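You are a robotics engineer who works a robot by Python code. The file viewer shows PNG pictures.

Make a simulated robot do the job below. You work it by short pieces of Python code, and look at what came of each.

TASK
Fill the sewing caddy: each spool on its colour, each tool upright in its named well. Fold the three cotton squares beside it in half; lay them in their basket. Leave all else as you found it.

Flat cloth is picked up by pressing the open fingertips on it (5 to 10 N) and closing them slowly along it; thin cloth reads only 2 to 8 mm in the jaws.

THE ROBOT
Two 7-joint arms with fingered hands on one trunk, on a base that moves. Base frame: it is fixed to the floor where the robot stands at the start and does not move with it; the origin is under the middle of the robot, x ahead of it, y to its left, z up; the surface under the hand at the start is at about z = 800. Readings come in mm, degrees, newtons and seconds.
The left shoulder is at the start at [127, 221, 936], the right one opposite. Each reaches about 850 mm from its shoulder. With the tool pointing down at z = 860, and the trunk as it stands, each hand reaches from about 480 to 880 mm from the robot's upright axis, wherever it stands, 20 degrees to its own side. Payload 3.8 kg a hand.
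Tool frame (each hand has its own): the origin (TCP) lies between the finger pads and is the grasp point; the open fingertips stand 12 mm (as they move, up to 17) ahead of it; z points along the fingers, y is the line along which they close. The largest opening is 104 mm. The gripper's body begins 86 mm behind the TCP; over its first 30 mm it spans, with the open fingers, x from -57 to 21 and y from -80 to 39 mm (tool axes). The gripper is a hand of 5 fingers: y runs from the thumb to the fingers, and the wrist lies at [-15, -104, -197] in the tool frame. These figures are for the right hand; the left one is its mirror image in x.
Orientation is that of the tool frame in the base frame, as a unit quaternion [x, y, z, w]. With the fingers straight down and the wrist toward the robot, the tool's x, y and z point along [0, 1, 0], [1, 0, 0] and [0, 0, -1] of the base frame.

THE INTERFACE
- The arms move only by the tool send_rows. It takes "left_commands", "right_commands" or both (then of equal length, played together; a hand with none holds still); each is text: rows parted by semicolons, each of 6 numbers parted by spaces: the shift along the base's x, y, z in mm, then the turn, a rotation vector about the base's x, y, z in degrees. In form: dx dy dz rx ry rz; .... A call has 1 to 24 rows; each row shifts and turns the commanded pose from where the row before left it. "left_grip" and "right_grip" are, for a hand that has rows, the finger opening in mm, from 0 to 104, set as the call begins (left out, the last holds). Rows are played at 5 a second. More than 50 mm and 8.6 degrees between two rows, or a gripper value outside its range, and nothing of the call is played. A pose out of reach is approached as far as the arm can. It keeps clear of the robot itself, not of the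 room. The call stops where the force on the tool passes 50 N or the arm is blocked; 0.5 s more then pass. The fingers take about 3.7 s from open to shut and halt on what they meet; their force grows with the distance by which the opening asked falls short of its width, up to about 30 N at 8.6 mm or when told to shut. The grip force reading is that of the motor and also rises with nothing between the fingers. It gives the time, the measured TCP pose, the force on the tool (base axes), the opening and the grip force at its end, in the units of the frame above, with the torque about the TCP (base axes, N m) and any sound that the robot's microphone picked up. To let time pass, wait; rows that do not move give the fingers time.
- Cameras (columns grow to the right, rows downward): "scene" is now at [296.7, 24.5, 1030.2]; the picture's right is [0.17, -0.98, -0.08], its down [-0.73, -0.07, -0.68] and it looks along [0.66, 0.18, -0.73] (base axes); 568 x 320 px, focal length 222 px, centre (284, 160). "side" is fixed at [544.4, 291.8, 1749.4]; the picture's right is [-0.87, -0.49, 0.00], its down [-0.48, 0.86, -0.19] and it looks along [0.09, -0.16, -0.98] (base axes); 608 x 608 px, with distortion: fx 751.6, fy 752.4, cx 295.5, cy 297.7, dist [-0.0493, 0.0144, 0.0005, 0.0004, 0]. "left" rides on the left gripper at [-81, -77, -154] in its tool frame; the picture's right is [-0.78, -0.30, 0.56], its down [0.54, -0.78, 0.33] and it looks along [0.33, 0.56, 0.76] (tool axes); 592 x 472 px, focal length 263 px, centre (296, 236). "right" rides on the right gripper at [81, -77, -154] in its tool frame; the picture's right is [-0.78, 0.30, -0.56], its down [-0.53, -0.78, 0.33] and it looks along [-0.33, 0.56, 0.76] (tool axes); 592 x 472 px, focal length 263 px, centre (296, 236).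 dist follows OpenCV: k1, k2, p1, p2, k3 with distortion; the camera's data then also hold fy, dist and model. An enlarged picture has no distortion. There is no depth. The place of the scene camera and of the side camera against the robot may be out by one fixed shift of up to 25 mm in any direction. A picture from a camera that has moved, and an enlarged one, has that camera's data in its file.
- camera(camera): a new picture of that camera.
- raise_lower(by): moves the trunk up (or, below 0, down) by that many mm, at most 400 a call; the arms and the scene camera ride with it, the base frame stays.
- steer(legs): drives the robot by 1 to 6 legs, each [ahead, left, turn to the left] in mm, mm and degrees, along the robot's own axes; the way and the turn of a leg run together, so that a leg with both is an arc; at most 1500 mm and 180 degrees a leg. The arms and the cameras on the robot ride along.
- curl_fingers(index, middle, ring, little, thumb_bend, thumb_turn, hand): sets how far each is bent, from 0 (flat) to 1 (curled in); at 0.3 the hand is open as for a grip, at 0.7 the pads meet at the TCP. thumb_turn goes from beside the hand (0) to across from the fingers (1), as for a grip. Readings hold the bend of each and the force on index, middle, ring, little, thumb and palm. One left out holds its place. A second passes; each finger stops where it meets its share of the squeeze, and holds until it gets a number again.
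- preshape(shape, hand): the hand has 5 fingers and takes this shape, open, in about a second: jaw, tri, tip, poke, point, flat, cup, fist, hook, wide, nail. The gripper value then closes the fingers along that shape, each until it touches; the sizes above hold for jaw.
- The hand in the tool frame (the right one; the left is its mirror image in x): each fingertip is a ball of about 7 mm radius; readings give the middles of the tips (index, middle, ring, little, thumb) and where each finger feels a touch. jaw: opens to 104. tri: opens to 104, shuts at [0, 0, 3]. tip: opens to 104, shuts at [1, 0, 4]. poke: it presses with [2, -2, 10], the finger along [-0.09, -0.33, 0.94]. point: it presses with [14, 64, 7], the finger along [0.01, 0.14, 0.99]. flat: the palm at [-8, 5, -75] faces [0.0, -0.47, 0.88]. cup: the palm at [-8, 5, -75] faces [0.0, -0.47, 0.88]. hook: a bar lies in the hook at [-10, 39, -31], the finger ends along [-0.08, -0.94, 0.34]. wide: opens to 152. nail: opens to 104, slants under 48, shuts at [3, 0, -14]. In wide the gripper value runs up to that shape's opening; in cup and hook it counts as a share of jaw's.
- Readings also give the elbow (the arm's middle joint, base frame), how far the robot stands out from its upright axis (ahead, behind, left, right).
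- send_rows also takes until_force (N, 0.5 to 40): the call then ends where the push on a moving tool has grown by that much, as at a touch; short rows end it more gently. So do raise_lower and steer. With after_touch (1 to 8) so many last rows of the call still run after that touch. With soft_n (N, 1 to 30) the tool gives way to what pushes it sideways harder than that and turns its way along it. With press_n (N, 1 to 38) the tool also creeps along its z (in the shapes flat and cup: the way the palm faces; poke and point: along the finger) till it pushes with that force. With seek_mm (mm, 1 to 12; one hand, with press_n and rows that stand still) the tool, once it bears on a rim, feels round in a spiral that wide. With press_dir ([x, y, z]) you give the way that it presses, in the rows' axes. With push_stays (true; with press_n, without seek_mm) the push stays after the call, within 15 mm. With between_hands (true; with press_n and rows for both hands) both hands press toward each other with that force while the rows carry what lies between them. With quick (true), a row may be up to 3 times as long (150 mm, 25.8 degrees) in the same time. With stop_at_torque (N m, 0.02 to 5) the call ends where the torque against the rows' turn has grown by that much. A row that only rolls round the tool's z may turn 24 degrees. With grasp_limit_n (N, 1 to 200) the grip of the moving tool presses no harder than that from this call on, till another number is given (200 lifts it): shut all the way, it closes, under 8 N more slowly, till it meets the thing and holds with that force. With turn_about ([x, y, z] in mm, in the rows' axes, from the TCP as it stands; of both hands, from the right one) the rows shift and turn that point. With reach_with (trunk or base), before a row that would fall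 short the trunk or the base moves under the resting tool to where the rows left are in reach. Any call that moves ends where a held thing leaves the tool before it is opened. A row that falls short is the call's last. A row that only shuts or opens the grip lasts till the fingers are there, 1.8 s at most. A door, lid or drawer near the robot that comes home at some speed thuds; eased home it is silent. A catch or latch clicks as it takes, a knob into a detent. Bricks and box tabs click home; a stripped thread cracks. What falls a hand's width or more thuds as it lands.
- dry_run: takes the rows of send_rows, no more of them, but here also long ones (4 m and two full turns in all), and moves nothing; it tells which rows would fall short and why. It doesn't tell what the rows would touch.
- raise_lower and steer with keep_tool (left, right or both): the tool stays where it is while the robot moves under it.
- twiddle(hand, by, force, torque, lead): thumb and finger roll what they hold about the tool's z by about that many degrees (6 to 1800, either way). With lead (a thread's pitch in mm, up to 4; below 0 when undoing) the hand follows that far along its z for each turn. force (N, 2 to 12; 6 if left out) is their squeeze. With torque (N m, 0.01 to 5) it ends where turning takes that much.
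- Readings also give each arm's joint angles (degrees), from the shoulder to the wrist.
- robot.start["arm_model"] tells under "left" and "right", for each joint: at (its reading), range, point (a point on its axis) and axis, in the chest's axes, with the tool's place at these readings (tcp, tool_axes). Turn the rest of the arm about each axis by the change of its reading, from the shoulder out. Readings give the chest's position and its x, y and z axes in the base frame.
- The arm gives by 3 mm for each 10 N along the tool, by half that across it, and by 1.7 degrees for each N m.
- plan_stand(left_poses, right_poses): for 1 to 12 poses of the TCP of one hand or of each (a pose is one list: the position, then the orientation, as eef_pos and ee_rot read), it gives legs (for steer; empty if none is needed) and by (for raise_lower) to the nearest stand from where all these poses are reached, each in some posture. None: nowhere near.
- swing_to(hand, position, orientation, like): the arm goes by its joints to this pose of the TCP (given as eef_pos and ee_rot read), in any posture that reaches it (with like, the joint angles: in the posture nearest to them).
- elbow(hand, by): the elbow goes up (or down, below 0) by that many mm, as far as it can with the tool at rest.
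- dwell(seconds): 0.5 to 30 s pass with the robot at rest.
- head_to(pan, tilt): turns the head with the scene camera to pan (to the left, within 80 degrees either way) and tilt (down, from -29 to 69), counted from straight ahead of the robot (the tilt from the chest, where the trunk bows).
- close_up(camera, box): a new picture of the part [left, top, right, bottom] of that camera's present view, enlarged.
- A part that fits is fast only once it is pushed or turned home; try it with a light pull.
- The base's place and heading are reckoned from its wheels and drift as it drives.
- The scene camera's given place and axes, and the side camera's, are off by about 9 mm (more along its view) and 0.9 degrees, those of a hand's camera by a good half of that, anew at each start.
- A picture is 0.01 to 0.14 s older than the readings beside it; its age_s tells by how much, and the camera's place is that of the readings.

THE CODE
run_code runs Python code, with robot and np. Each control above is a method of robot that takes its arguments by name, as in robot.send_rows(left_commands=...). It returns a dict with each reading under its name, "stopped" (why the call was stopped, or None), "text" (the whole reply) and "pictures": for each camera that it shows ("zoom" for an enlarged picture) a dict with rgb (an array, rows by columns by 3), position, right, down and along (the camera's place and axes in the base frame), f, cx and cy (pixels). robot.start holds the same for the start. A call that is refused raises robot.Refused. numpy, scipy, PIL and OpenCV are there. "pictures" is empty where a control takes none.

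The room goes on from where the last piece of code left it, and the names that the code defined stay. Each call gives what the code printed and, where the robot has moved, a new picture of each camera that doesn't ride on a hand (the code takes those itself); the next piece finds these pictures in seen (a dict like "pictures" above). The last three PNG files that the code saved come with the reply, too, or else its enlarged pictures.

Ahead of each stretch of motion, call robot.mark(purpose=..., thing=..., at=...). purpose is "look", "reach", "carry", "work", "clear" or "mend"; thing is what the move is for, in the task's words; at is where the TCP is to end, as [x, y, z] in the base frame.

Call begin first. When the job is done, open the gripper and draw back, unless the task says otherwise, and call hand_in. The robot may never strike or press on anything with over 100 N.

Request:
begin()

```text
The code runs in /workdir/runs/start0.
time: 0.0
left_eef_pos: [478.5, 357.0, 1020.4]
left_ee_rot: [0.708, 0.707, -0.002, 0.001]
left_contact_force: [0.0, 0.0, 0.0]
left_wrist_torque: [0.0, 0.0, 0.0]
left_grip_width: 103.6
left_finger_force: 0.0
left_shape: jaw
left_bend: [0.3, 0.3, 0.3, 0.3, 0.3, 0.97]
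left_finger forces: [0.0, 0.1, 0.1, 0.1, 0.0, 0.1]
left_fingertips: [[-6.6, 58.3, 1.9], [10.0, 59.3, 3.8], [28.8, 60.7, -0.1], [43.0, 56.6, -18.7], [-0.1, -59.7, 1.8]]
left_joint angles: [145.8, 80.9, -71.1, 110.2, 94.1, -102.7, 29.7]
left_elbow: [185.0, 505.1, 983.1]
right_eef_pos: [474.5, -74.3, 1015.7]
right_ee_rot: [0.705, 0.709, -0.004, -0.001]
right_contact_force: [0.0, 0.0, 0.0]
right_wrist_torque: [0.0, 0.0, 0.0]
right_grip_width: 103.6
right_finger_force: 0.1
right_shape: jaw
right_bend: [0.3, 0.3, 0.3, 0.3, 0.3, 0.97]
right_finger forces: [0.0, 0.0, 0.0, 0.0, 0.0, 0.1]
right_fingertips: [[5.7, 57.9, 2.0], [-11.4, 59.6, 4.8], [-28.7, 59.2, -0.1], [-42.9, 57.3, -19.0], [-0.2, -58.7, 1.1]]
right_joint angles: [154.3, 40.7, -80.4, 113.0, -83.2, 99.7, -107.3]
right_elbow: [309.0, -389.1, 1093.8]
trunk travel left (down, up): [-50.0, 407.0]
robot x, y, heading: [-1.1, -2.9, 0.0]
stands out: [550.0, 320.0, 570.0, 460.0]
chest position: [90.8, 0.2, 952.8]
chest axes: [[0.9095, 0.0, -0.4156], [0.0, 1.0, -0.0001], [0.4156, 0.0001, 0.9095]]
head pan, tilt: [11.0, 23.0]
at 0 s; pictures: scene, side
```

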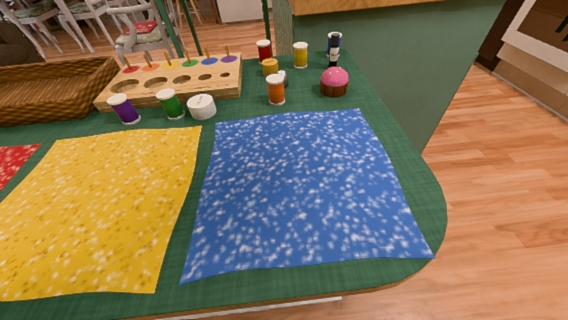

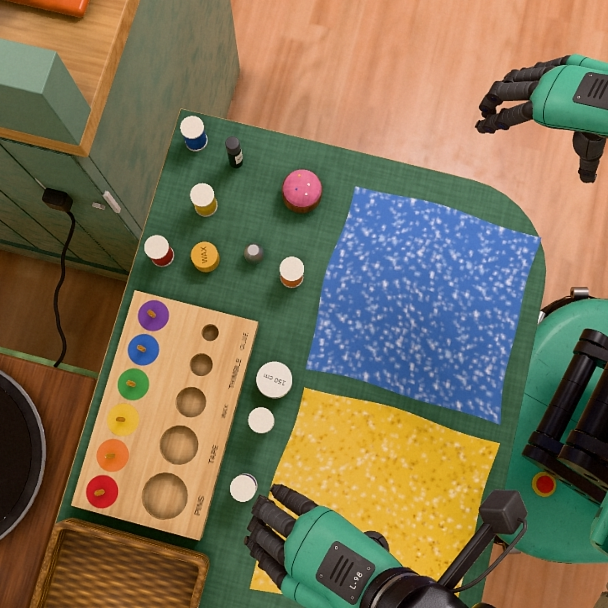

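```python
import numpy as np, cv2
from PIL import Image
print(robot.start.keys())
print(robot.start['arm_model'])
for k,v in robot.start['pictures'].items():
    print(k,{a:b for a,b in v.items() if a!='rgb'})
r=robot.close_up(camera='side',box=[130,90,350,310]); Image.fromarray(r['pictures']['zoom']['rgb']).save('a.png')
print({a:b for a,b in r['pictures']['zoom'].items() if a!='rgb'}, r['pictures']['zoom']['rgb'].shape)
r=robot.close_up(camera='side',box=[60,280,330,550]); Image.fromarray(r['pictures']['zoom']['rgb']).save('b.png')
r=robot.close_up(camera='scene',box=[80,10,380,140]); Image.fromarray(r['pictures']['zoom']['rgb']).save('c.png')
```

```text
dict_keys(['stopped', 'text', 'time', 'left_eef_pos', 'left_ee_rot', 'left_contact_force', 'left_wrist_torque', 'left_grip_width', 'left_finger_force', 'left_shape', 'left_bend', 'left_finger forces', 'left_fingertips', 'left_joint angles', 'left_elbow', 'right_eef_pos', 'right_ee_rot', 'right_contact_force', 'right_wrist_torque', 'right_grip_width', 'right_finger_force', 'right_shape', 'right_bend', 'right_finger forces', 'right_fingertips', 'right_joint angles', 'right_elbow', 'trunk travel left (down, up)', 'robot x, y, heading', 'stands out', 'chest position', 'chest axes', 'head pan, tilt', 'pictures', 'arm_model'])
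{'left': {'at': [145.77, 80.87, -71.06, 110.18, 94.05, -102.7, 29.66], 'range': [[-66.0, 170.0], [-23.0, 147.0], [-147.0, 147.0], [2.0, 144.0], [-164.0, 164.0], [-115.0, 115.0], [-172.0, 172.0]], 'point': [[39.6, 152.0, 0.1], [39.6, 221.0, 0.2], [47.4, 307.5, 11.7], [73.2, 504.9, 66.7], [100.4, 480.2, 169.4], [147.2, 372.8, 359.2], [195.5, 372.6, 332.9]], 'axis': [[0.0, -1.0, -0.0001], [-0.827, -0.0001, 0.5623], [-0.0892, -0.9873, -0.1313], [0.9624, -0.0515, -0.2668], [-0.2101, 0.4816, -0.8508], [-0.2399, -0.8691, -0.4327], [-0.8785, 0.0046, 0.4778]], 'slides': [False, False, False, False, False, False, False], 'tcp': [323.9, 356.8, 222.9], 'tool_axes': [[0.0039, 1.0, -0.0024], [0.9103, -0.0026, 0.414], [0.414, -0.0038, -0.9103]]}, 'right': {'at': [154.3, 40.69, -80.42, 112.98, -83.16, 99.73, -107.29], 'range': [[-66.0, 170.0], [-23.0, 147.0], [-147.0, 147.0], [2.0, 144.0], [-164.0, 164.0], [-115.0, 115.0], [-172.0, 172.0]], 'point': [[39.6, -152.2, 0.1], [39.6, -221.2, 0.1], [68.4, -278.3, 60.0], [139.3, -389.4, 219.0], [148.7, -299.6, 280.0], [146.5, -89.3, 354.3], [194.7, -89.3, 327.8]], 'axis': [[0.0, -1.0, -0.0001], [0.9012, 0.0001, -0.4333], [0.3286, -0.6519, 0.6834], [-0.9357, -0.1263, 0.3295], [-0.01, 0.9429, 0.333], [-0.4617, 0.2911, -0.8379], [0.8759, 0.0004, -0.4825]], 'slides': [False, False, False, False, False, False, False], 'tcp': [322.5, -74.5, 217.0], 'tool_axes': [[-0.0034, 1.0, -0.0054], [0.9125, 0.0053, 0.4092], [0.4092, -0.0035, -0.9125]]}}
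scene {'position': array([ 296.7,   24.5, 1030.2]), 'right': array([ 0.1738, -0.9816, -0.0794]), 'down': array([-0.7313, -0.0747, -0.678 ]), 'along': array([ 0.6595,  0.1759, -0.7308]), 'f': 222.4, 'cx': 284.0, 'cy': 160.0, 'age_s': 0.036}
right {'position': array([ 398.3,    7. , 1170.3]), 'right': array([ 0.3045, -0.772 ,  0.5579]), 'down': array([-0.7756, -0.541 , -0.3252]), 'along': array([ 0.5529, -0.3337, -0.7635]), 'f': 263.0, 'cx': 296.0, 'cy': 236.0, 'age_s': 0.032}
left {'position': array([ 401. ,  276.8, 1174.8]), 'right': array([-0.2979, -0.7778, -0.5533]), 'down': array([-0.7763,  0.5347, -0.3337]), 'along': array([ 0.5554,  0.3301, -0.7632]), 'f': 263.0, 'cx': 296.0, 'cy': 236.0, 'age_s': 0.026}
side {'position': array([ 544.4,  291.8, 1749.4]), 'right': array([-0.8712, -0.4909,  0.    ]), 'down': array([-0.4823,  0.856 , -0.1864]), 'along': array([ 0.0915, -0.1624, -0.9825]), 'f': 751.6, 'cx': 295.5, 'cy': 297.7, 'fy': 752.4, 'dist': array([-0.0493,  0.0144,  0.0005,  0.0004,  0.    ]), 'model': 'radial', 'age_s': 0.039}
{'position': array([ 544.4,  291.8, 1749.4]), 'right': array([-0.8712, -0.4909,  0.    ]), 'down': array([-0.4823,  0.856 , -0.1864]), 'along': array([ 0.0915, -0.1624, -0.9825]), 'f': 2064.7, 'cx': 457.5, 'cy': 573.9, 'age_s': 0.039} (608, 608, 3)
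at 0 s; pictures: a.png, b.png, c.png
```

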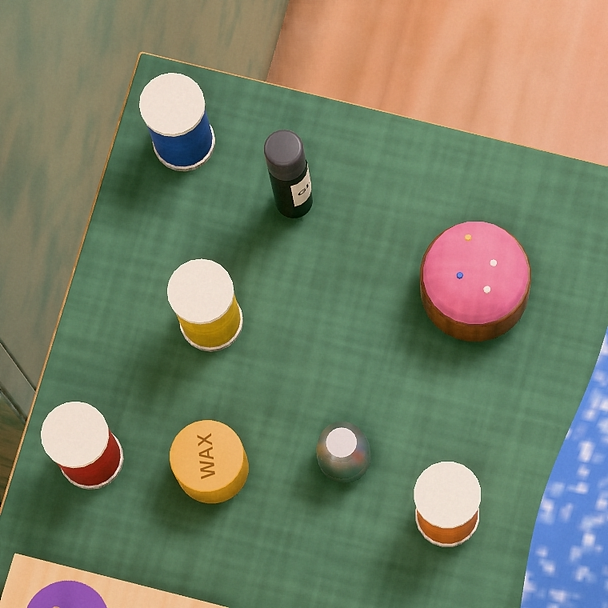

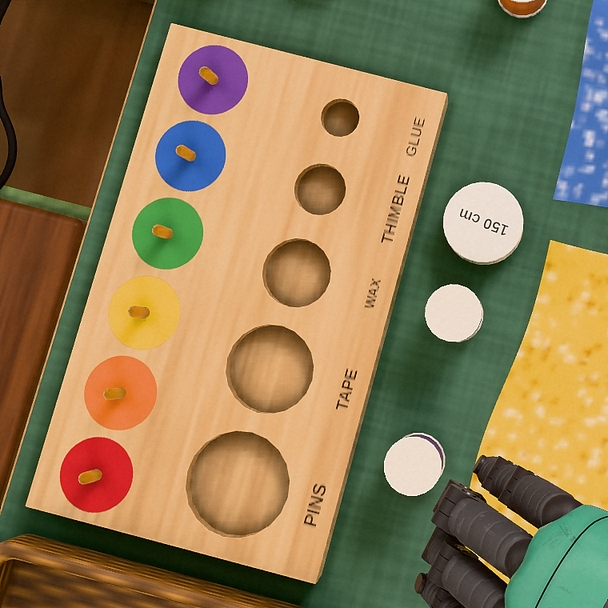

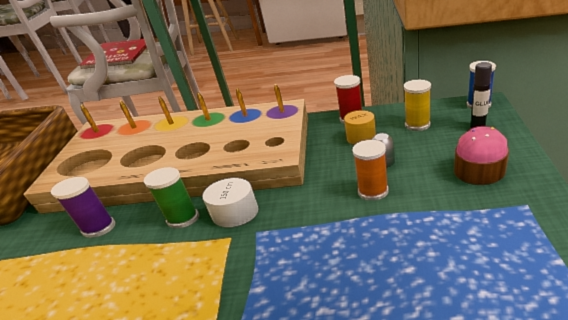

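```python
P0=robot.start['pictures']
Image.fromarray(P0['left']['rgb']).resize((1184,944),Image.LANCZOS).save('a.png')
Image.fromarray(P0['right']['rgb']).resize((1184,944),Image.LANCZOS).save('b.png')
Image.fromarray(P0['side']['rgb']).resize((1216,1216),Image.LANCZOS).save('c.png')
```

```text
at 0 s; pictures: a.png, b.png, c.png
```

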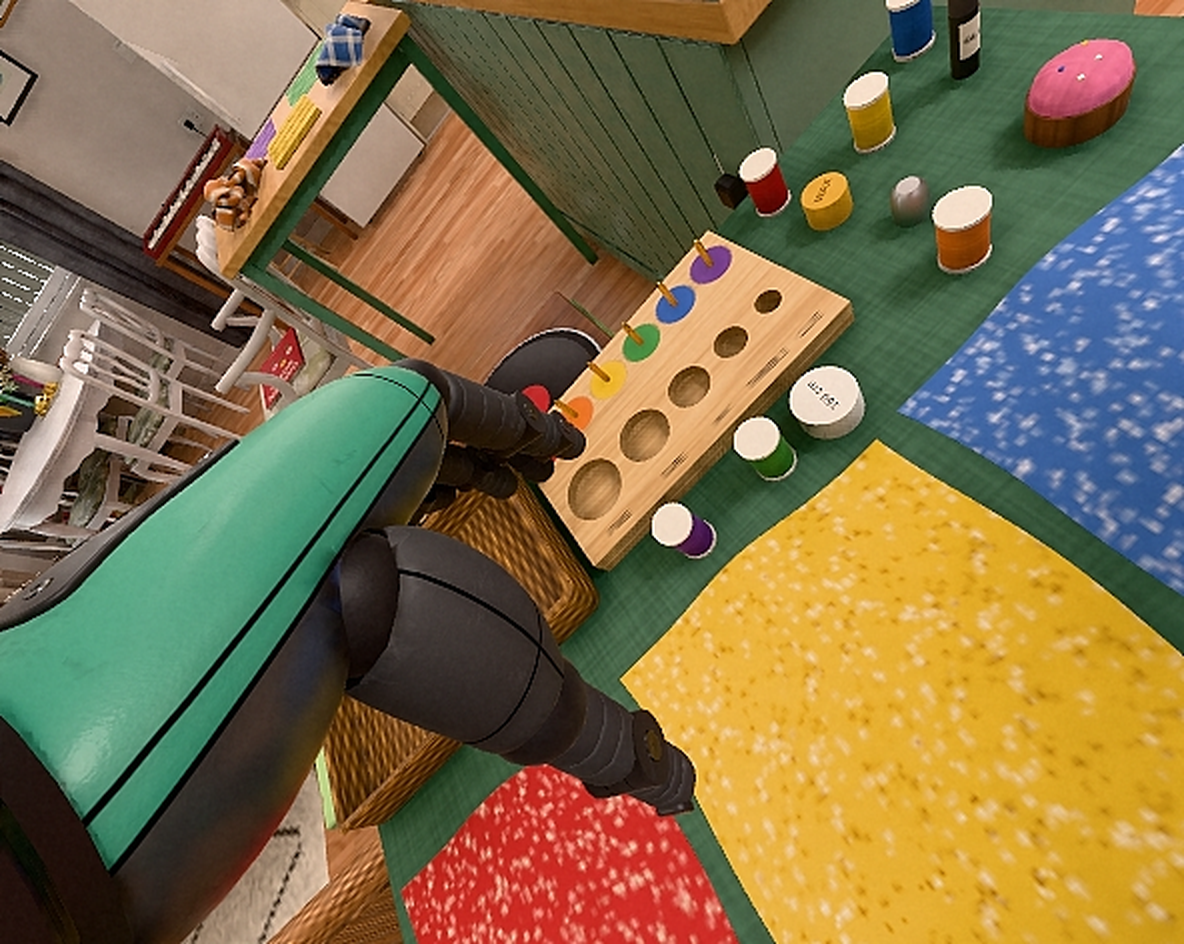

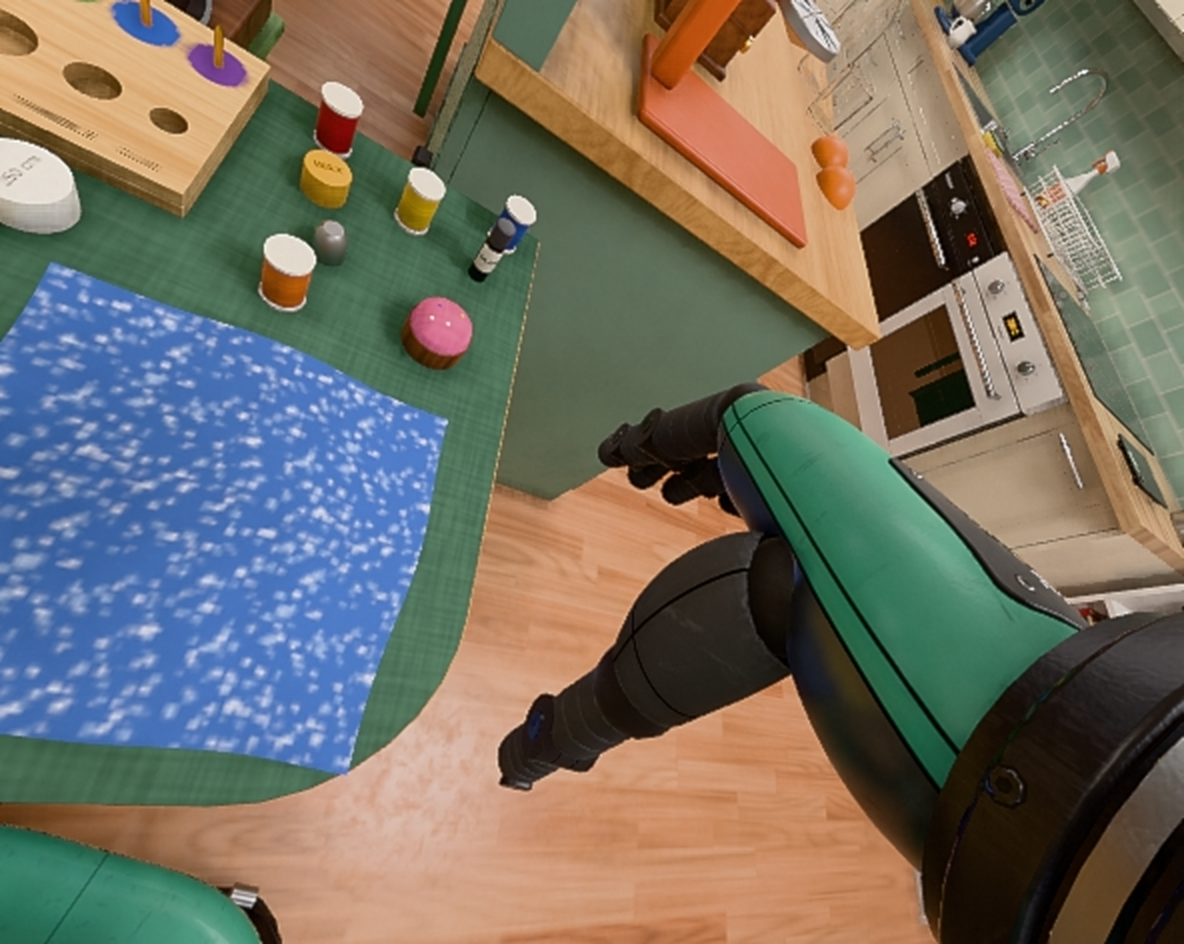

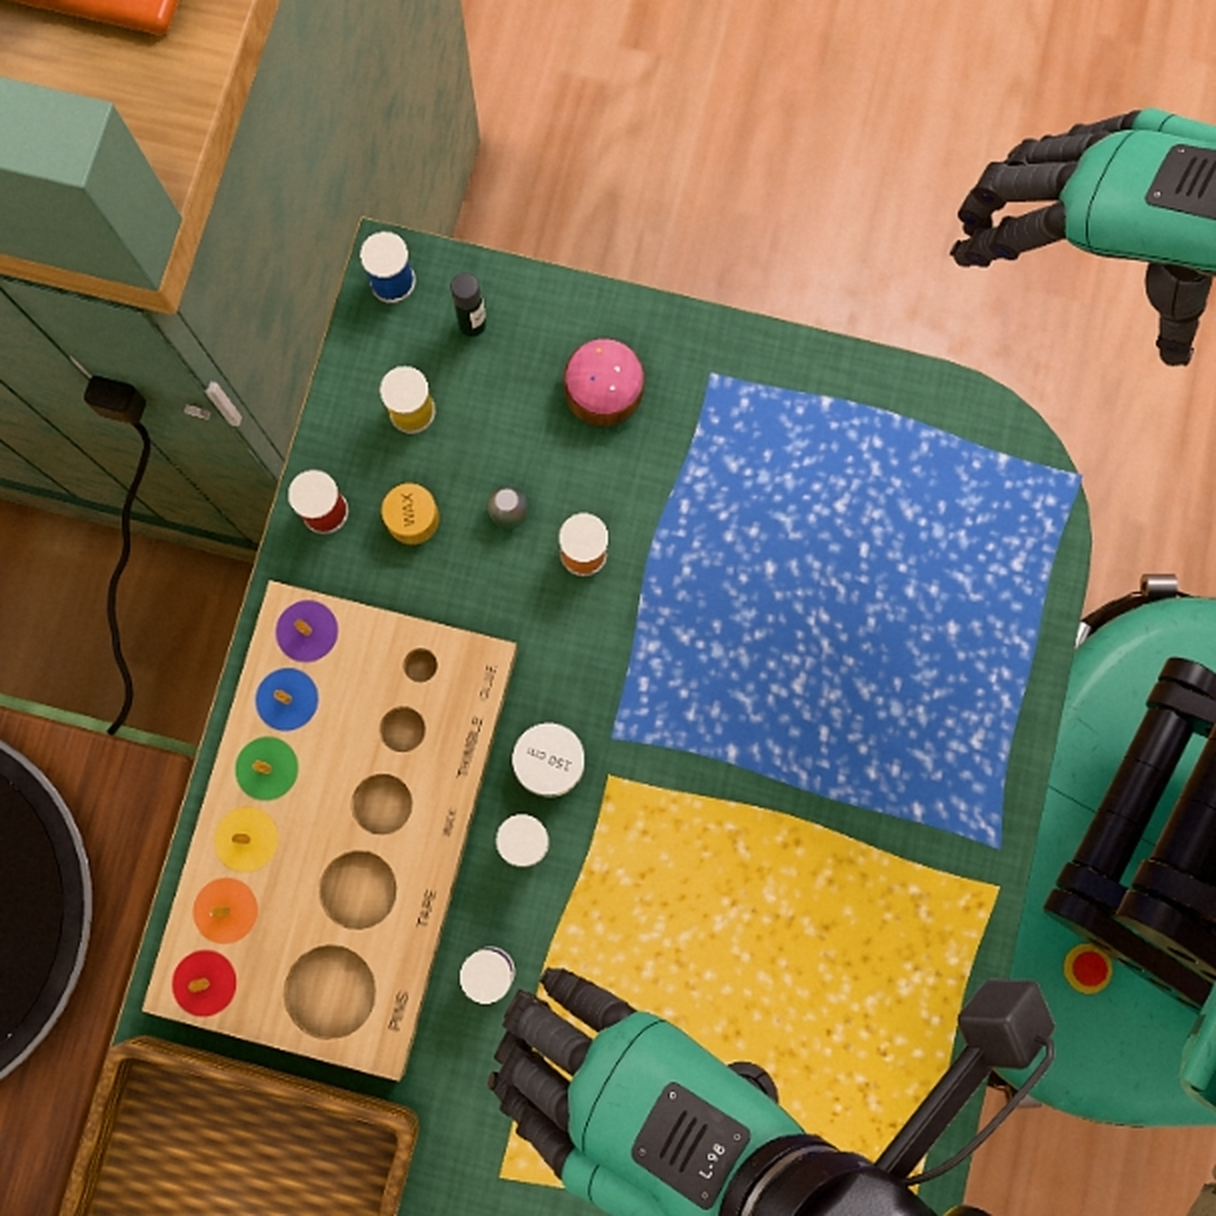

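```python
from scipy.spatial.transform import Rotation as R
def zoom(cam,box):
    return robot.close_up(camera=cam,box=list(box))['pictures']['zoom']
def ray(p,u,v):
    x=(u-p['cx'])/p['f']; y=(v-p['cy'])/p.get('fy',p['f'])
    if 'dist' in p:
        pt=cv2.undistortPoints(np.array([[[u,v]]],float),np.array([[p['f'],0,p['cx']],[0,p['fy'],p['cy']],[0,0,1]]),np.array(p['dist']))[0,0]; x,y=pt
    d=p['right']*x+p['down']*y+p['along']; return d/np.linalg.norm(d)
def onz(p,u,v,z):
    d=ray(p,u,v); return p['position']+d*(z-p['position'][2])/d[2]
def proj(p,X):
    d=np.asarray(X,float)-p['position']; z=d@p['along']; x=d@p['right']/z; y=d@p['down']/z
    if 'dist' in p:
        k1,k2,p1,p2,k3=p['dist']; r2=x*x+y*y; s=1+k1*r2+k2*r2*r2
        x,y=x*s+2*p1*x*y+p2*(r2+2*x*x), y*s+p1*(r2+2*y*y)+2*p2*x*y
    return np.stack([p['cx']+p['f']*x,p['cy']+p.get('fy',p['f'])*y],-1)
def tri(obs):
    A=np.zeros((3,3));b=np.zeros(3)
    for p,u,v in obs:
        d=ray(p,u,v);M=np.eye(3)-np.outer(d,d);A+=M;b+=M@p['position']
    X=np.linalg.solve(A,b)
    return X,[float(np.linalg.norm(np.cross(X-p['position'],ray(p,u,v)))) for p,u,v in obs]
def save(p,n,s=1):
    im=Image.fromarray(p['rgb'] if isinstance(p,dict) else p)
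    if s!=1: im=im.resize((int(im.width*s),int(im.height*s)),Image.LANCZOS)
    im.save(n)
def mosaic(cam,box,k=4):
    # stitched undistorted picture k times the camera's resolution
    base=robot.camera(camera=cam)['pictures'][cam]
    H,W=base['rgb'].shape[:2]
    l,t,r_,b=box
    out={a:base[a] for a in ('position','right','down','along')}
    out['f']=base['f']*k; out['cx']=(base['cx']-l)*k; out['cy']=(base['cy']-t)*k
    w,h=int((r_-l)*k),int((b-t)*k)
    img=np.zeros((h,w,3),np.uint8)
    tw,th=W/k,H/k
    U,V=np.meshgrid(np.arange(w),np.arange(h))
    xn=(U-out['cx'])/out['f']; yn=(V-out['cy'])/out['f']
    nx=int(np.ceil((r_-l)/(tw*0.9)));ny=int(np.ceil((b-t)/(th*0.9)))
    for x0 in np.linspace(l,max(l,r_-tw),nx):
        for y0 in np.linspace(t,max(t,b-th),ny):
            x0c=min(max(0,x0),W-tw);y0c=min(max(0,y0),H-th)
            z=zoom(cam,[int(x0c),int(y0c),int(x0c+tw),int(y0c+th)])
            mx=(xn*z['f']+z['cx']).astype(np.float32);my=(yn*z['f']+z['cy']).astype(np.float32)
            hh,ww=z['rgb'].shape[:2]
            m=(mx>=0)&(mx<=ww-1)&(my>=0)&(my<=hh-1)
            im=cv2.remap(z['rgb'],mx,my,cv2.INTER_LINEAR)
            img[m]=im[m]
    out['rgb']=img
    return out
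np.set_printoptions(precision=1,suppress=True,linewidth=150)
M0={}
M0['side']=mosaic('side',[50,90,560,608],3)
M0['left']=mosaic('left',[240,0,592,330],4)
M0['right']=mosaic('right',[0,0,300,400],4)
M0['scene']=mosaic('scene',[0,10,460,310],3)
save(M0['side'],'a.png');save(M0['left'],'b.png');save(M0['right'],'c.png')
for k in M0: print(k,M0[k]['rgb'].shape)
```

```text
side (1554, 1530, 3)
left (1320, 1408, 3)
right (1600, 1200, 3)
scene (900, 1380, 3)
at 0 s; pictures: a.png, b.png, c.png
```

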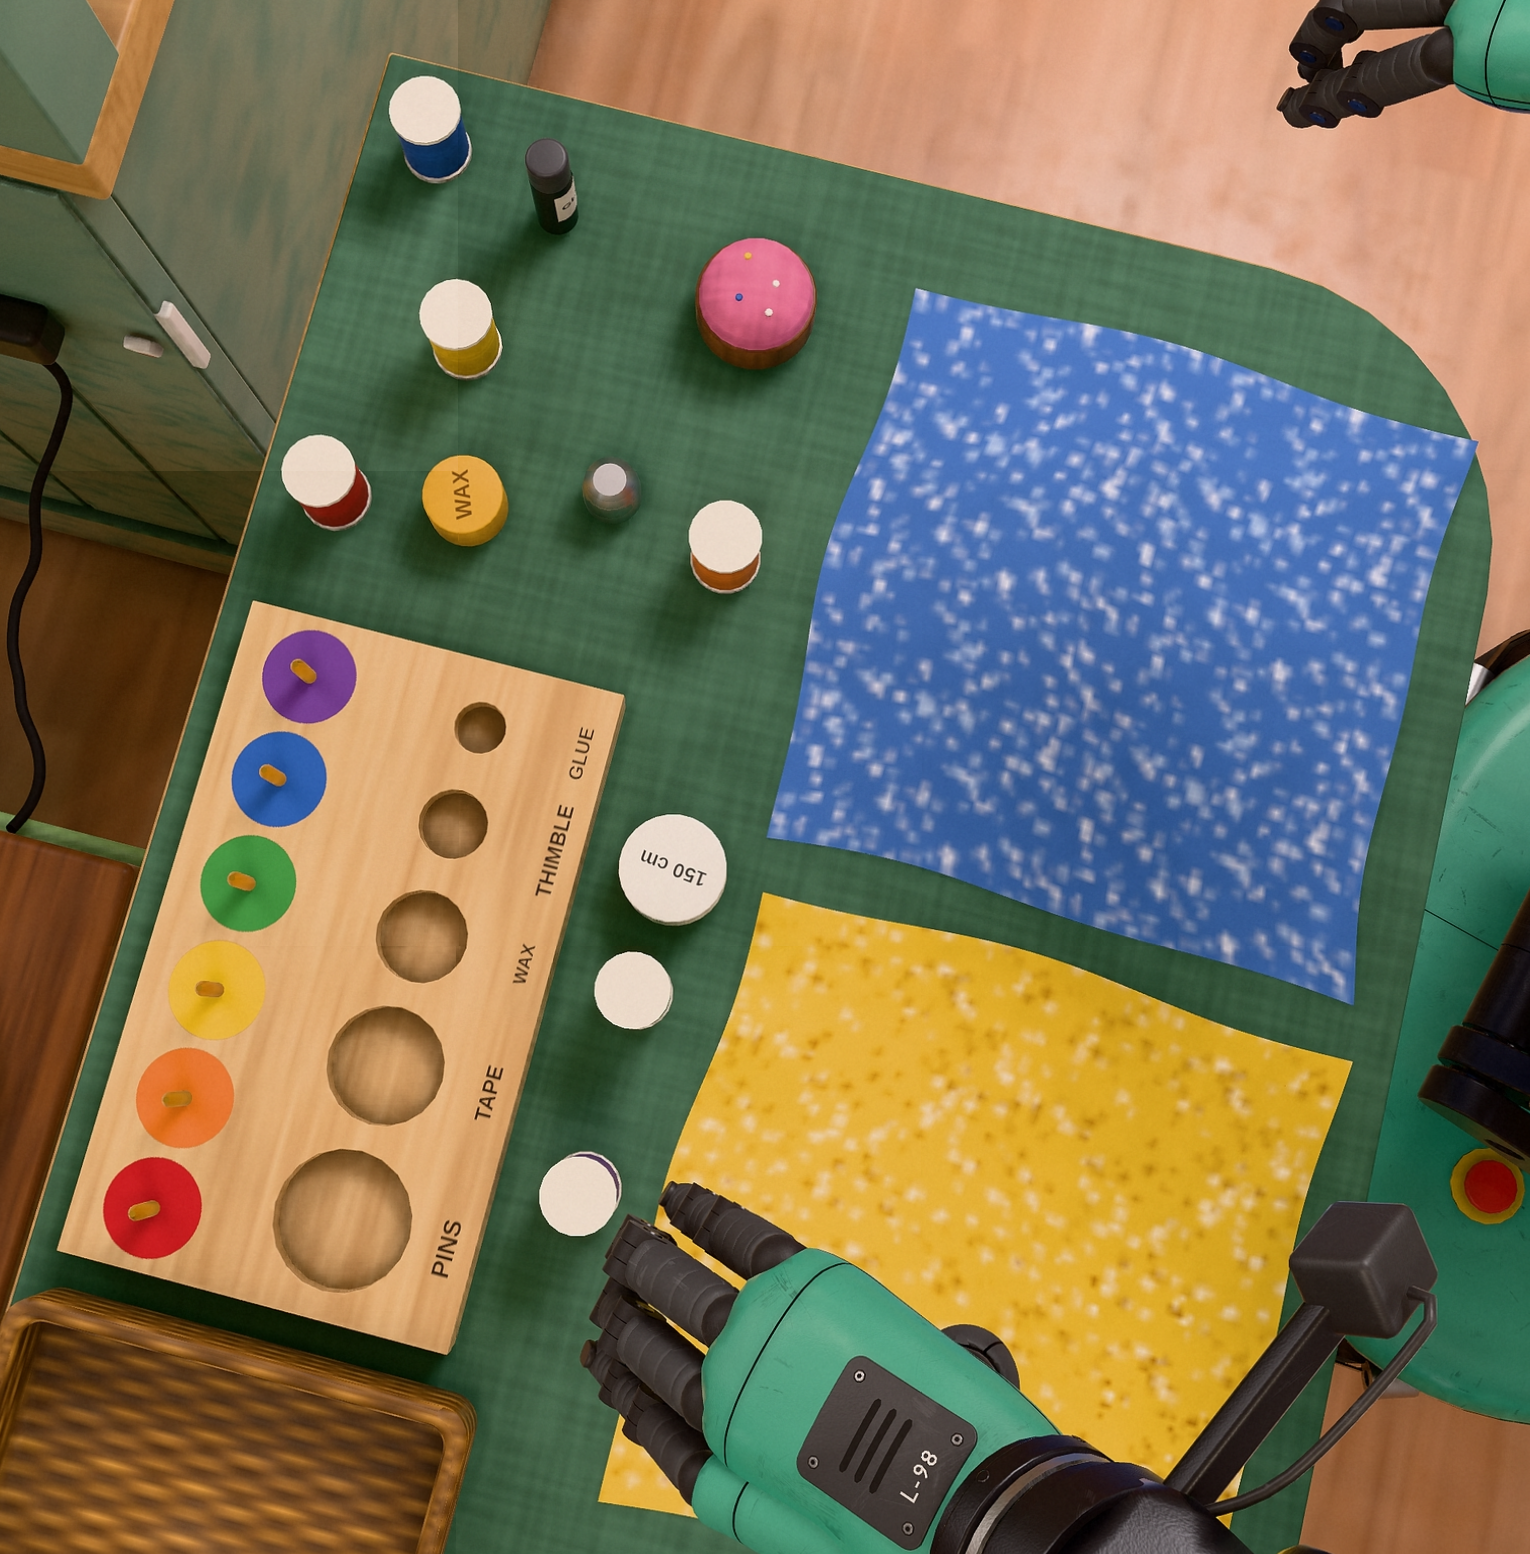

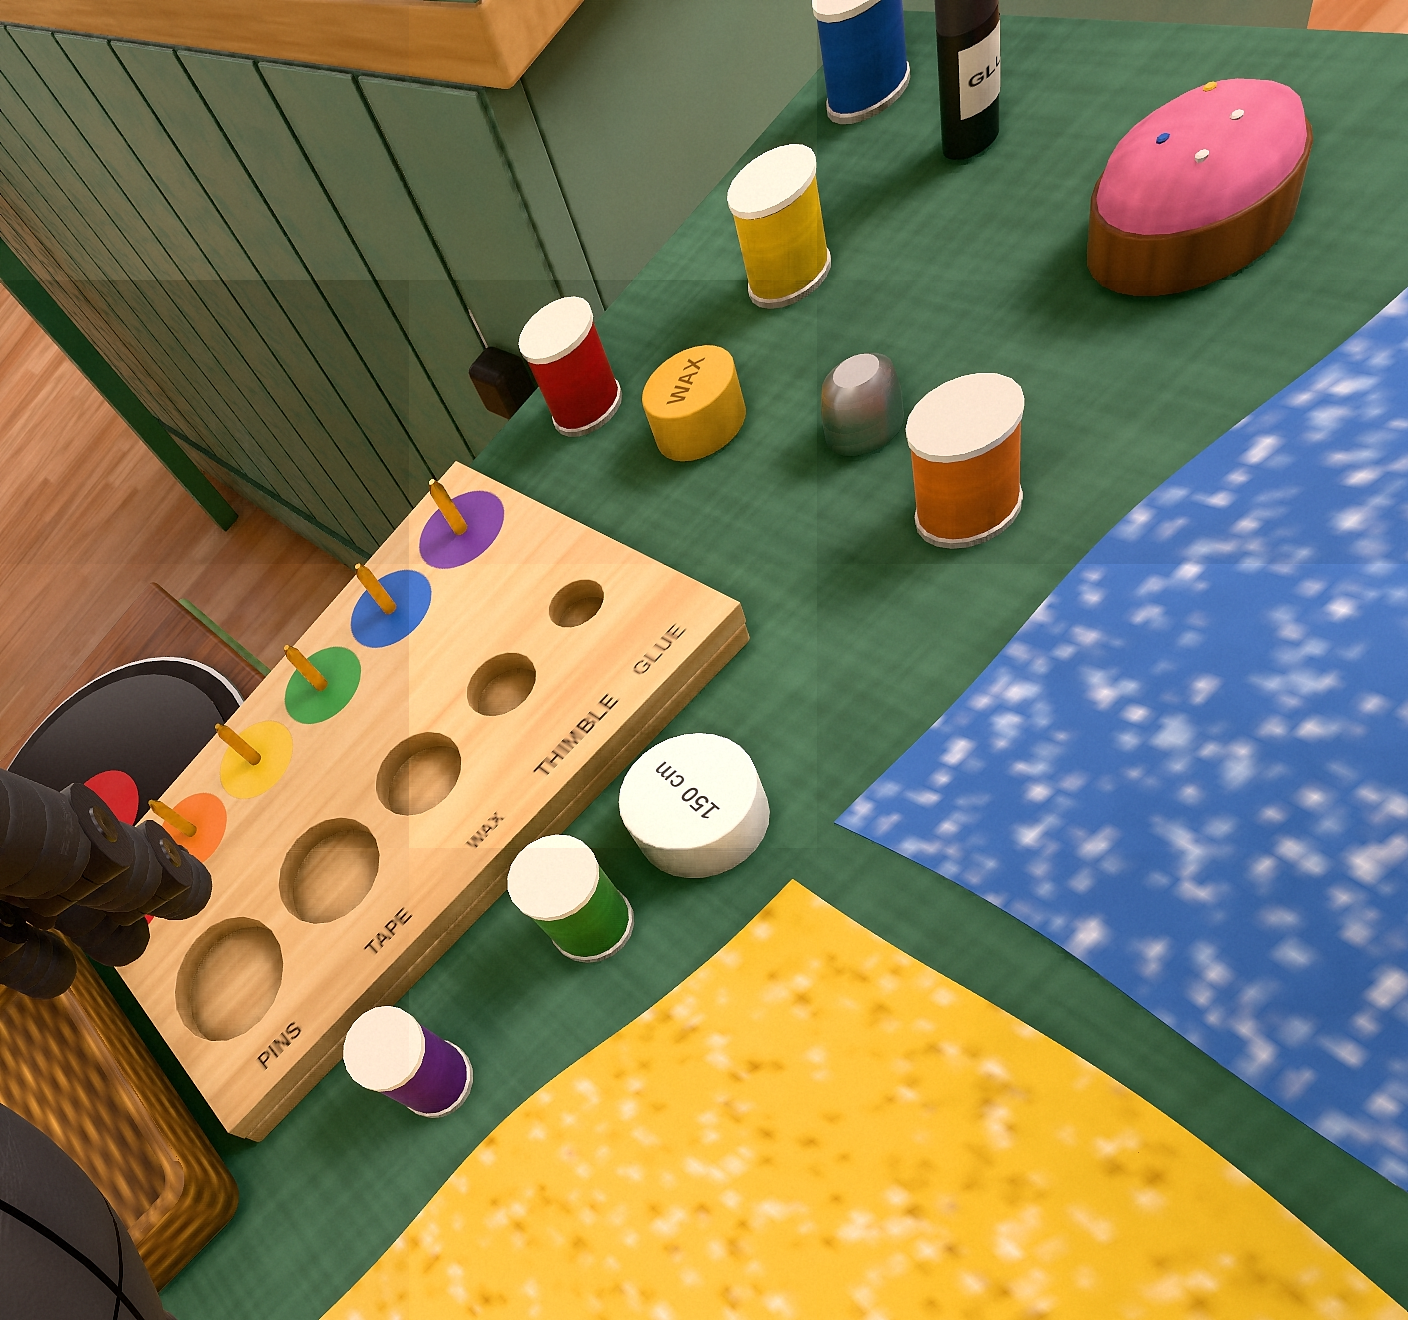

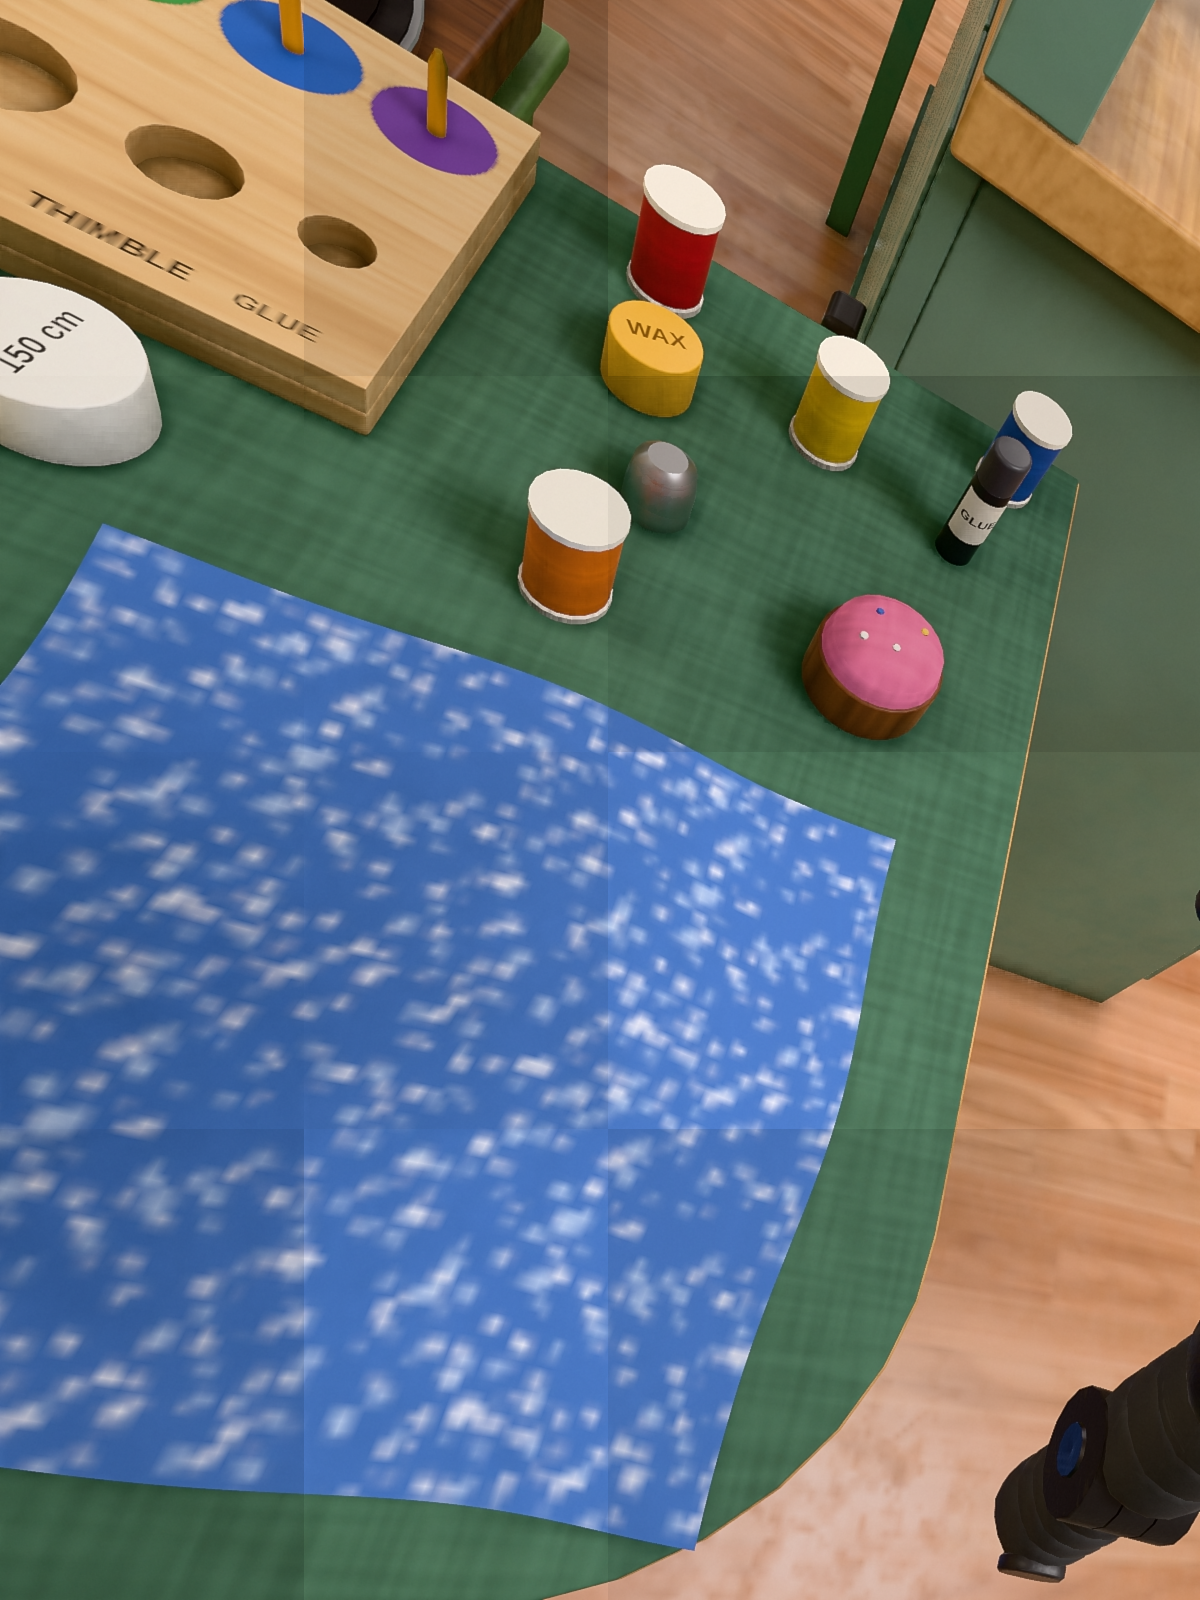

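```python
save(M0['scene'],'a.png')
```

```text
at 0 s; pictures: a.png
```

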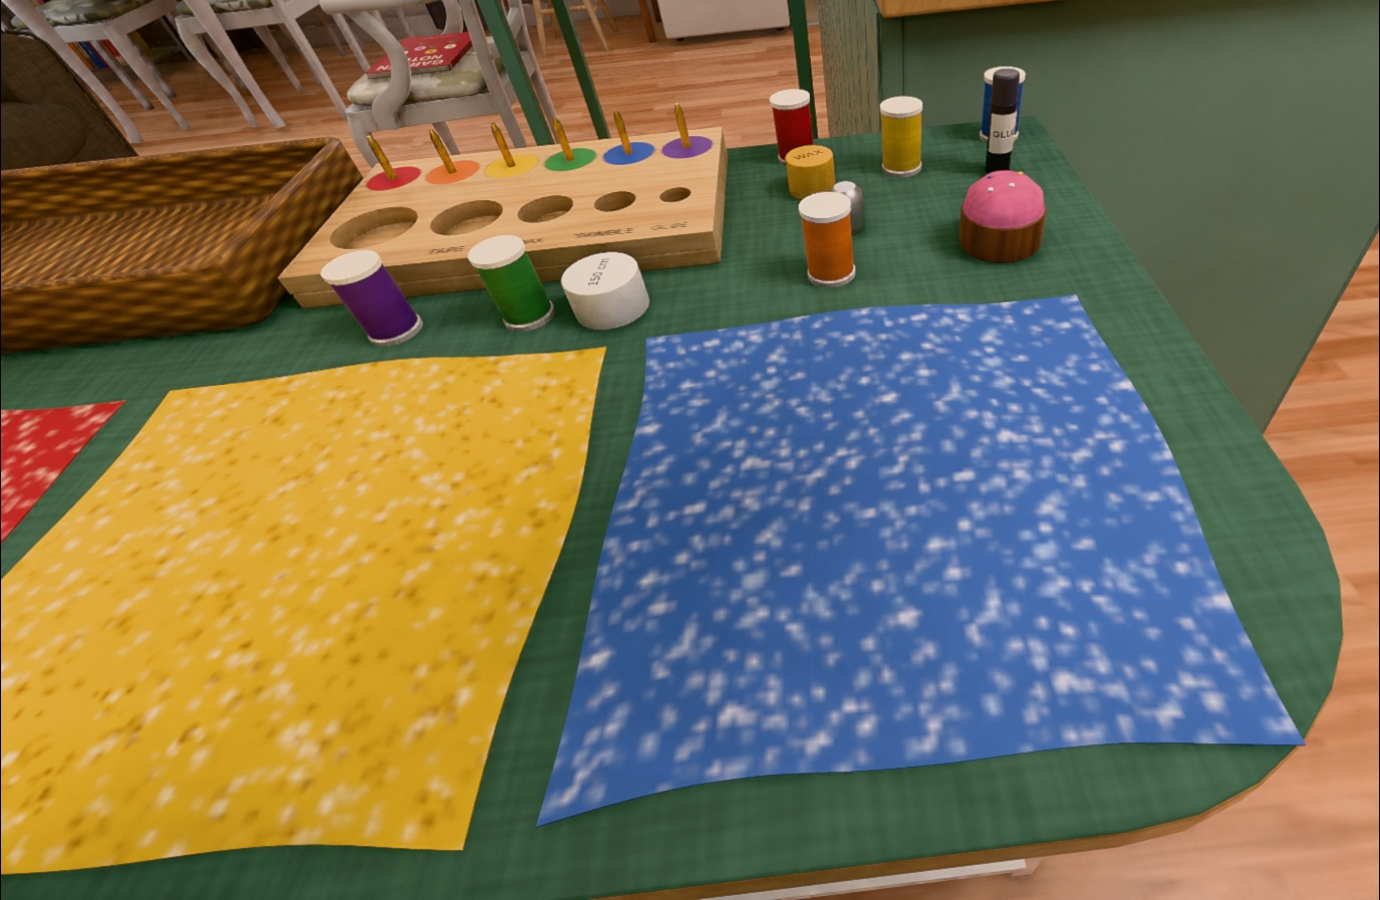

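```python
from scipy.optimize import least_squares
F={
'cFR':dict(side=(253,600),left=(457,461),right=(541,132),scene=(722,127)),
'cNR':dict(side=(624,695),left=(740,602),right=(367,391),scene=(714,233)),
'cNL':dict(side=(448,1354),left=(229,1133),scene=(279,276)),
'bFL':dict(side=(767,837),left=(835,823),right=(103,523),scene=(647,338)),
'bFR':dict(side=(916,289),right=(896,840),scene=(1077,295)),
'bNR':dict(side=(1478,441),right=(695,1550),scene=(1305,745)),
'bNL':dict(side=(1354,1005),scene=(536,826)),
'yFR':dict(side=(763,892),left=(793,879),scene=(606,347)),
'yNR':dict(side=(1352,1062),scene=(463,850)),
'yFL':dict(side=(598,1501),scene=(170,391)),
'p1':dict(side=(739,297),left=(1162,138),right=(880,611)),
'p2':dict(side=(748,256),left=(1210,87),right=(925,632)),
'p3':dict(side=(776,283),left=(1237,114),right=(897,647)),
'p4':dict(side=(768,312),left=(1202,155),right=(864,635)),
'red':dict(side=(318,470),left=(556,328),right=(684,197),scene=(790,98)),
'yellow':dict(side=(456,313),left=(772,177),right=(853,365),scene=(901,105)),
'blue':dict(side=(425,109),right=(1042,418),scene=(1004,74)),
'orange':dict(side=(725,537),left=(965,413),right=(579,505),scene=(825,206)),
'green':dict(side=(632,990),left=(554,876),scene=(496,251)),
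'purple':dict(side=(578,1195),left=(384,1047),scene=(352,266)),
'wax':dict(side=(463,494),left=(688,381),right=(655,334),scene=(810,155)),
'thimble':dict(side=(610,479),left=(854,371),right=(668,458),scene=(845,187)),
'tape':dict(side=(672,867),left=(688,790),scene=(600,272)),
'glue':dict(side=(547,160),right=(1011,455),scene=(1006,73)),
'tFR':dict(side=(391,54),right=(1079,485),scene=(1037,116)),
'tip_purple':dict(side=(297,665),left=(433,482),right=(437,50),scene=(678,104)),
'tip_blue':dict(side=(265,771),left=(358,566),scene=(617,112)),
'tip_green':dict(side=(233,879),left=(286,647),scene=(556,117)),
'tip_yellow':dict(side=(201,988),left=(218,725),scene=(493,123)),
'tip_orange':dict(side=(168,1100),left=(151,802),scene=(431,129)),
'tip_red':dict(side=(134,1213),scene=(369,135)),
'd_purple':dict(side=(309,676),left=(461,529),right=(434,130),scene=(686,147)),
'd_blue':dict(side=(279,778.5),left=(391,608),scene=(628,153)),
'd_green':dict(side=(248,883),left=(323,685),scene=(570,159)),
'd_yellow':dict(side=(216.5,989),left=(256,759),scene=(511,165.5)),
'd_orange':dict(side=(185,1097.5),scene=(452,172)),
'd_red':dict(side=(152.5,1207.5),scene=(393,178.5)),
'w_glue':dict(side=(480,727.5),left=(576,603),right=(337,241),scene=(675,194.5)),
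'w_thimble':dict(side=(453,823.5),left=(501,684),right=(185,162),scene=(615,201)),
'w_wax':dict(side=(421.5,936),left=(419,773),scene=(545,208)),
'w_tape':dict(side=(385.5,1065.5),left=(329,870),scene=(467,217)),
'w_pins':dict(side=(342,1220),left=(229,978),scene=(375,227)),
}
cams=['side','scene','left','right']
def adj(p,d):
    q=dict(p); Rm=R.from_rotvec(np.radians(d[3:6])).as_matrix()
    q['position']=p['position']+d[:3]
    for a in('right','down','along'): q[a]=Rm@p[a]
    return q
names=list(F)
X0=np.array([tri([(M0[c],*uv) for c,uv in F[n].items()])[0] for n in names])
tab=['bFL','bFR','bNL','yFR','yNR','yFL']; top=[n for n in names if n[:2] in('d_','w_') or n in('cFR','cNR','cNL')]
def res(x):
    D=x[:24].reshape(4,6); X=x[26:].reshape(-1,3); out=[]
    C={c:adj(M0[c],D[i]) for i,c in enumerate(cams)}
    for n,Xn in zip(names,X):
        for c,uv in F[n].items(): out+=list((proj(C[c],Xn)-uv)/1.2)
        if n in tab: out.append((Xn[2]-x[24])/0.7)
        if n in top: out.append((Xn[2]-x[25])/0.3)
    for i,c in enumerate(cams):
        sp,sr=(14,0.7) if i<2 else (4,0.45)
        out+=list(D[i,:3]/sp)+list(D[i,3:]/sr)
    return np.array(out)
s=least_squares(res,np.r_[np.zeros(24),800,825,X0.ravel()],loss='soft_l1')
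D=s.x[:24].reshape(4,6); np.set_printoptions(precision=2); print(D,s.x[24:26],np.sqrt(np.mean(s.fun**2))); np.set_printoptions(precision=1)
W={n:s.x[26:].reshape(-1,3)[i] for i,n in enumerate(names)}
C0={c:adj(M0[c],D[i]) for i,c in enumerate(cams)}
for n in names: print(n,W[n],[np.round(np.linalg.norm(proj(C0[c],W[n])-uv),1) for c,uv in F[n].items()])
```

```text
[[  0.28   6.18 -11.28  -0.08   0.5    0.35]
 [ -2.01   8.86   8.41  -1.06   0.67  -0.04]
 [  3.33   0.84  -7.28   0.22  -0.23  -0.12]
 [ -3.04  -2.15   8.69   0.06  -0.59   0.17]] [807.2 829.1] 0.5224872634231279
cFR [798.9 237.3 829. ] [np.float64(0.5), np.float64(1.1), np.float64(0.6), np.float64(0.5)]
cNR [647.5 195.5 828.9] [np.float64(0.9), np.float64(1.8), np.float64(1.0), np.float64(1.6)]
cNL [576.6 452.  829.2] [np.float64(0.7), np.float64(0.8), np.float64(2.2)]
bFL [568.8 215.2 807. ] [np.float64(0.5), np.float64(1.3), np.float64(0.8), np.float64(0.5)]
bFR [630.  -23.1 807.3] [np.float64(1.3), np.float64(0.6), np.float64(0.8)]
bNR [388.6 -82.3 809. ] [np.float64(0.2), np.float64(0.2), np.float64(0.1)]
bNL [327.1 156.  807.7] [np.float64(0.6), np.float64(0.5)]
yFR [558.9 235.8 807.1] [np.float64(0.4), np.float64(0.3), np.float64(0.2)]
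yNR [317.2 176.4 807.1] [np.float64(0.1), np.float64(0.1)]
yFL [497.6 473.9 807. ] [np.float64(0.2), np.float64(0.5)]
p1 [688.   30.8 847.5] [np.float64(0.6), np.float64(0.6), np.float64(0.3)]
p2 [693.6  13.2 847. ] [np.float64(0.4), np.float64(0.2), np.float64(0.3)]
p3 [677.6  18.1 848.2] [np.float64(0.5), np.float64(0.3), np.float64(0.3)]
p4 [674.2  30.  846.5] [np.float64(0.2), np.float64(0.1), np.float64(0.2)]
red [798.5 180.3 850.4] [np.float64(0.7), np.float64(0.9), np.float64(0.9), np.float64(0.3)]
yellow [783.9  96.1 851.8] [np.float64(1.0), np.float64(0.7), np.float64(1.3), np.float64(1.0)]
blue [841.3  26.4 851.2] [np.float64(1.1), np.float64(0.8), np.float64(0.5)]
orange [641.6 122.3 852.4] [np.float64(1.1), np.float64(0.9), np.float64(0.9), np.float64(2.7)]
green [583.5 296.6 850.4] [np.float64(0.5), np.float64(0.7), np.float64(0.9)]
purple [562.7 373.9 850.4] [np.float64(0.3), np.float64(0.4), np.float64(0.2)]
wax [746.6 156.8 832.1] [np.float64(0.6), np.float64(0.7), np.float64(1.0), np.float64(1.5)]
thimble [697.5 121.8 834.2] [np.float64(1.5), np.float64(1.5), np.float64(0.2), np.float64(0.3)]
tape [594.8 246.5 831.5] [np.float64(0.8), np.float64(0.8), np.float64(0.6)]
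glue [780.2  26.2 872. ] [np.float64(0.5), np.float64(0.9), np.float64(1.3)]
tFR [884.2  -4.1 802.9] [np.float64(1.4), np.float64(1.8), np.float64(1.9)]
tip_purple [761.8 252.8 859.9] [np.float64(0.7), np.float64(0.3), np.float64(0.7), np.float64(1.2)]
tip_blue [750.7 294.8 859.1] [np.float64(0.7), np.float64(1.2), np.float64(1.3)]
tip_green [739.  336.7 859.8] [np.float64(0.7), np.float64(0.9), np.float64(1.9)]
tip_yellow [727.3 378.1 860.1] [np.float64(0.4), np.float64(0.4), np.float64(0.4)]
tip_orange [715.6 420.  860.1] [np.float64(0.2), np.float64(0.2), np.float64(0.5)]
tip_red [704.3 461.5 860.5] [np.float64(0.2), np.float64(0.3)]
d_purple [762.3 253.2 829.2] [np.float64(1.0), np.float64(0.7), np.float64(0.7), np.float64(1.2)]
d_blue [750.9 294.7 829.2] [np.float64(0.2), np.float64(0.3), np.float64(1.4)]
d_green [739.4 336.5 829.1] [np.float64(0.3), np.float64(0.6), np.float64(1.0)]
d_yellow [728.  378.4 829.1] [np.float64(0.4), np.float64(0.1), np.float64(1.1)]
d_orange [716.2 420.3 829.1] [np.float64(0.4), np.float64(0.9)]
d_red [704.7 462.1 829.1] [np.float64(0.5), np.float64(0.9)]
w_glue [691.3 236.5 829.1] [np.float64(0.3), np.float64(0.3), np.float64(0.1), np.float64(0.5)]
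w_thimble [680.5 275.3 829.1] [np.float64(0.3), np.float64(0.5), np.float64(0.6), np.float64(0.4)]
w_wax [668.2 320.  829.1] [np.float64(0.3), np.float64(0.6), np.float64(1.0)]
w_tape [654.2 370.4 829.1] [np.float64(0.4), np.float64(0.5), np.float64(0.1)]
w_pins [638.  429.3 829. ] [np.float64(0.7), np.float64(1.0), np.float64(0.1)]
at 0 s; pictures: none, as the robot has not moved
```

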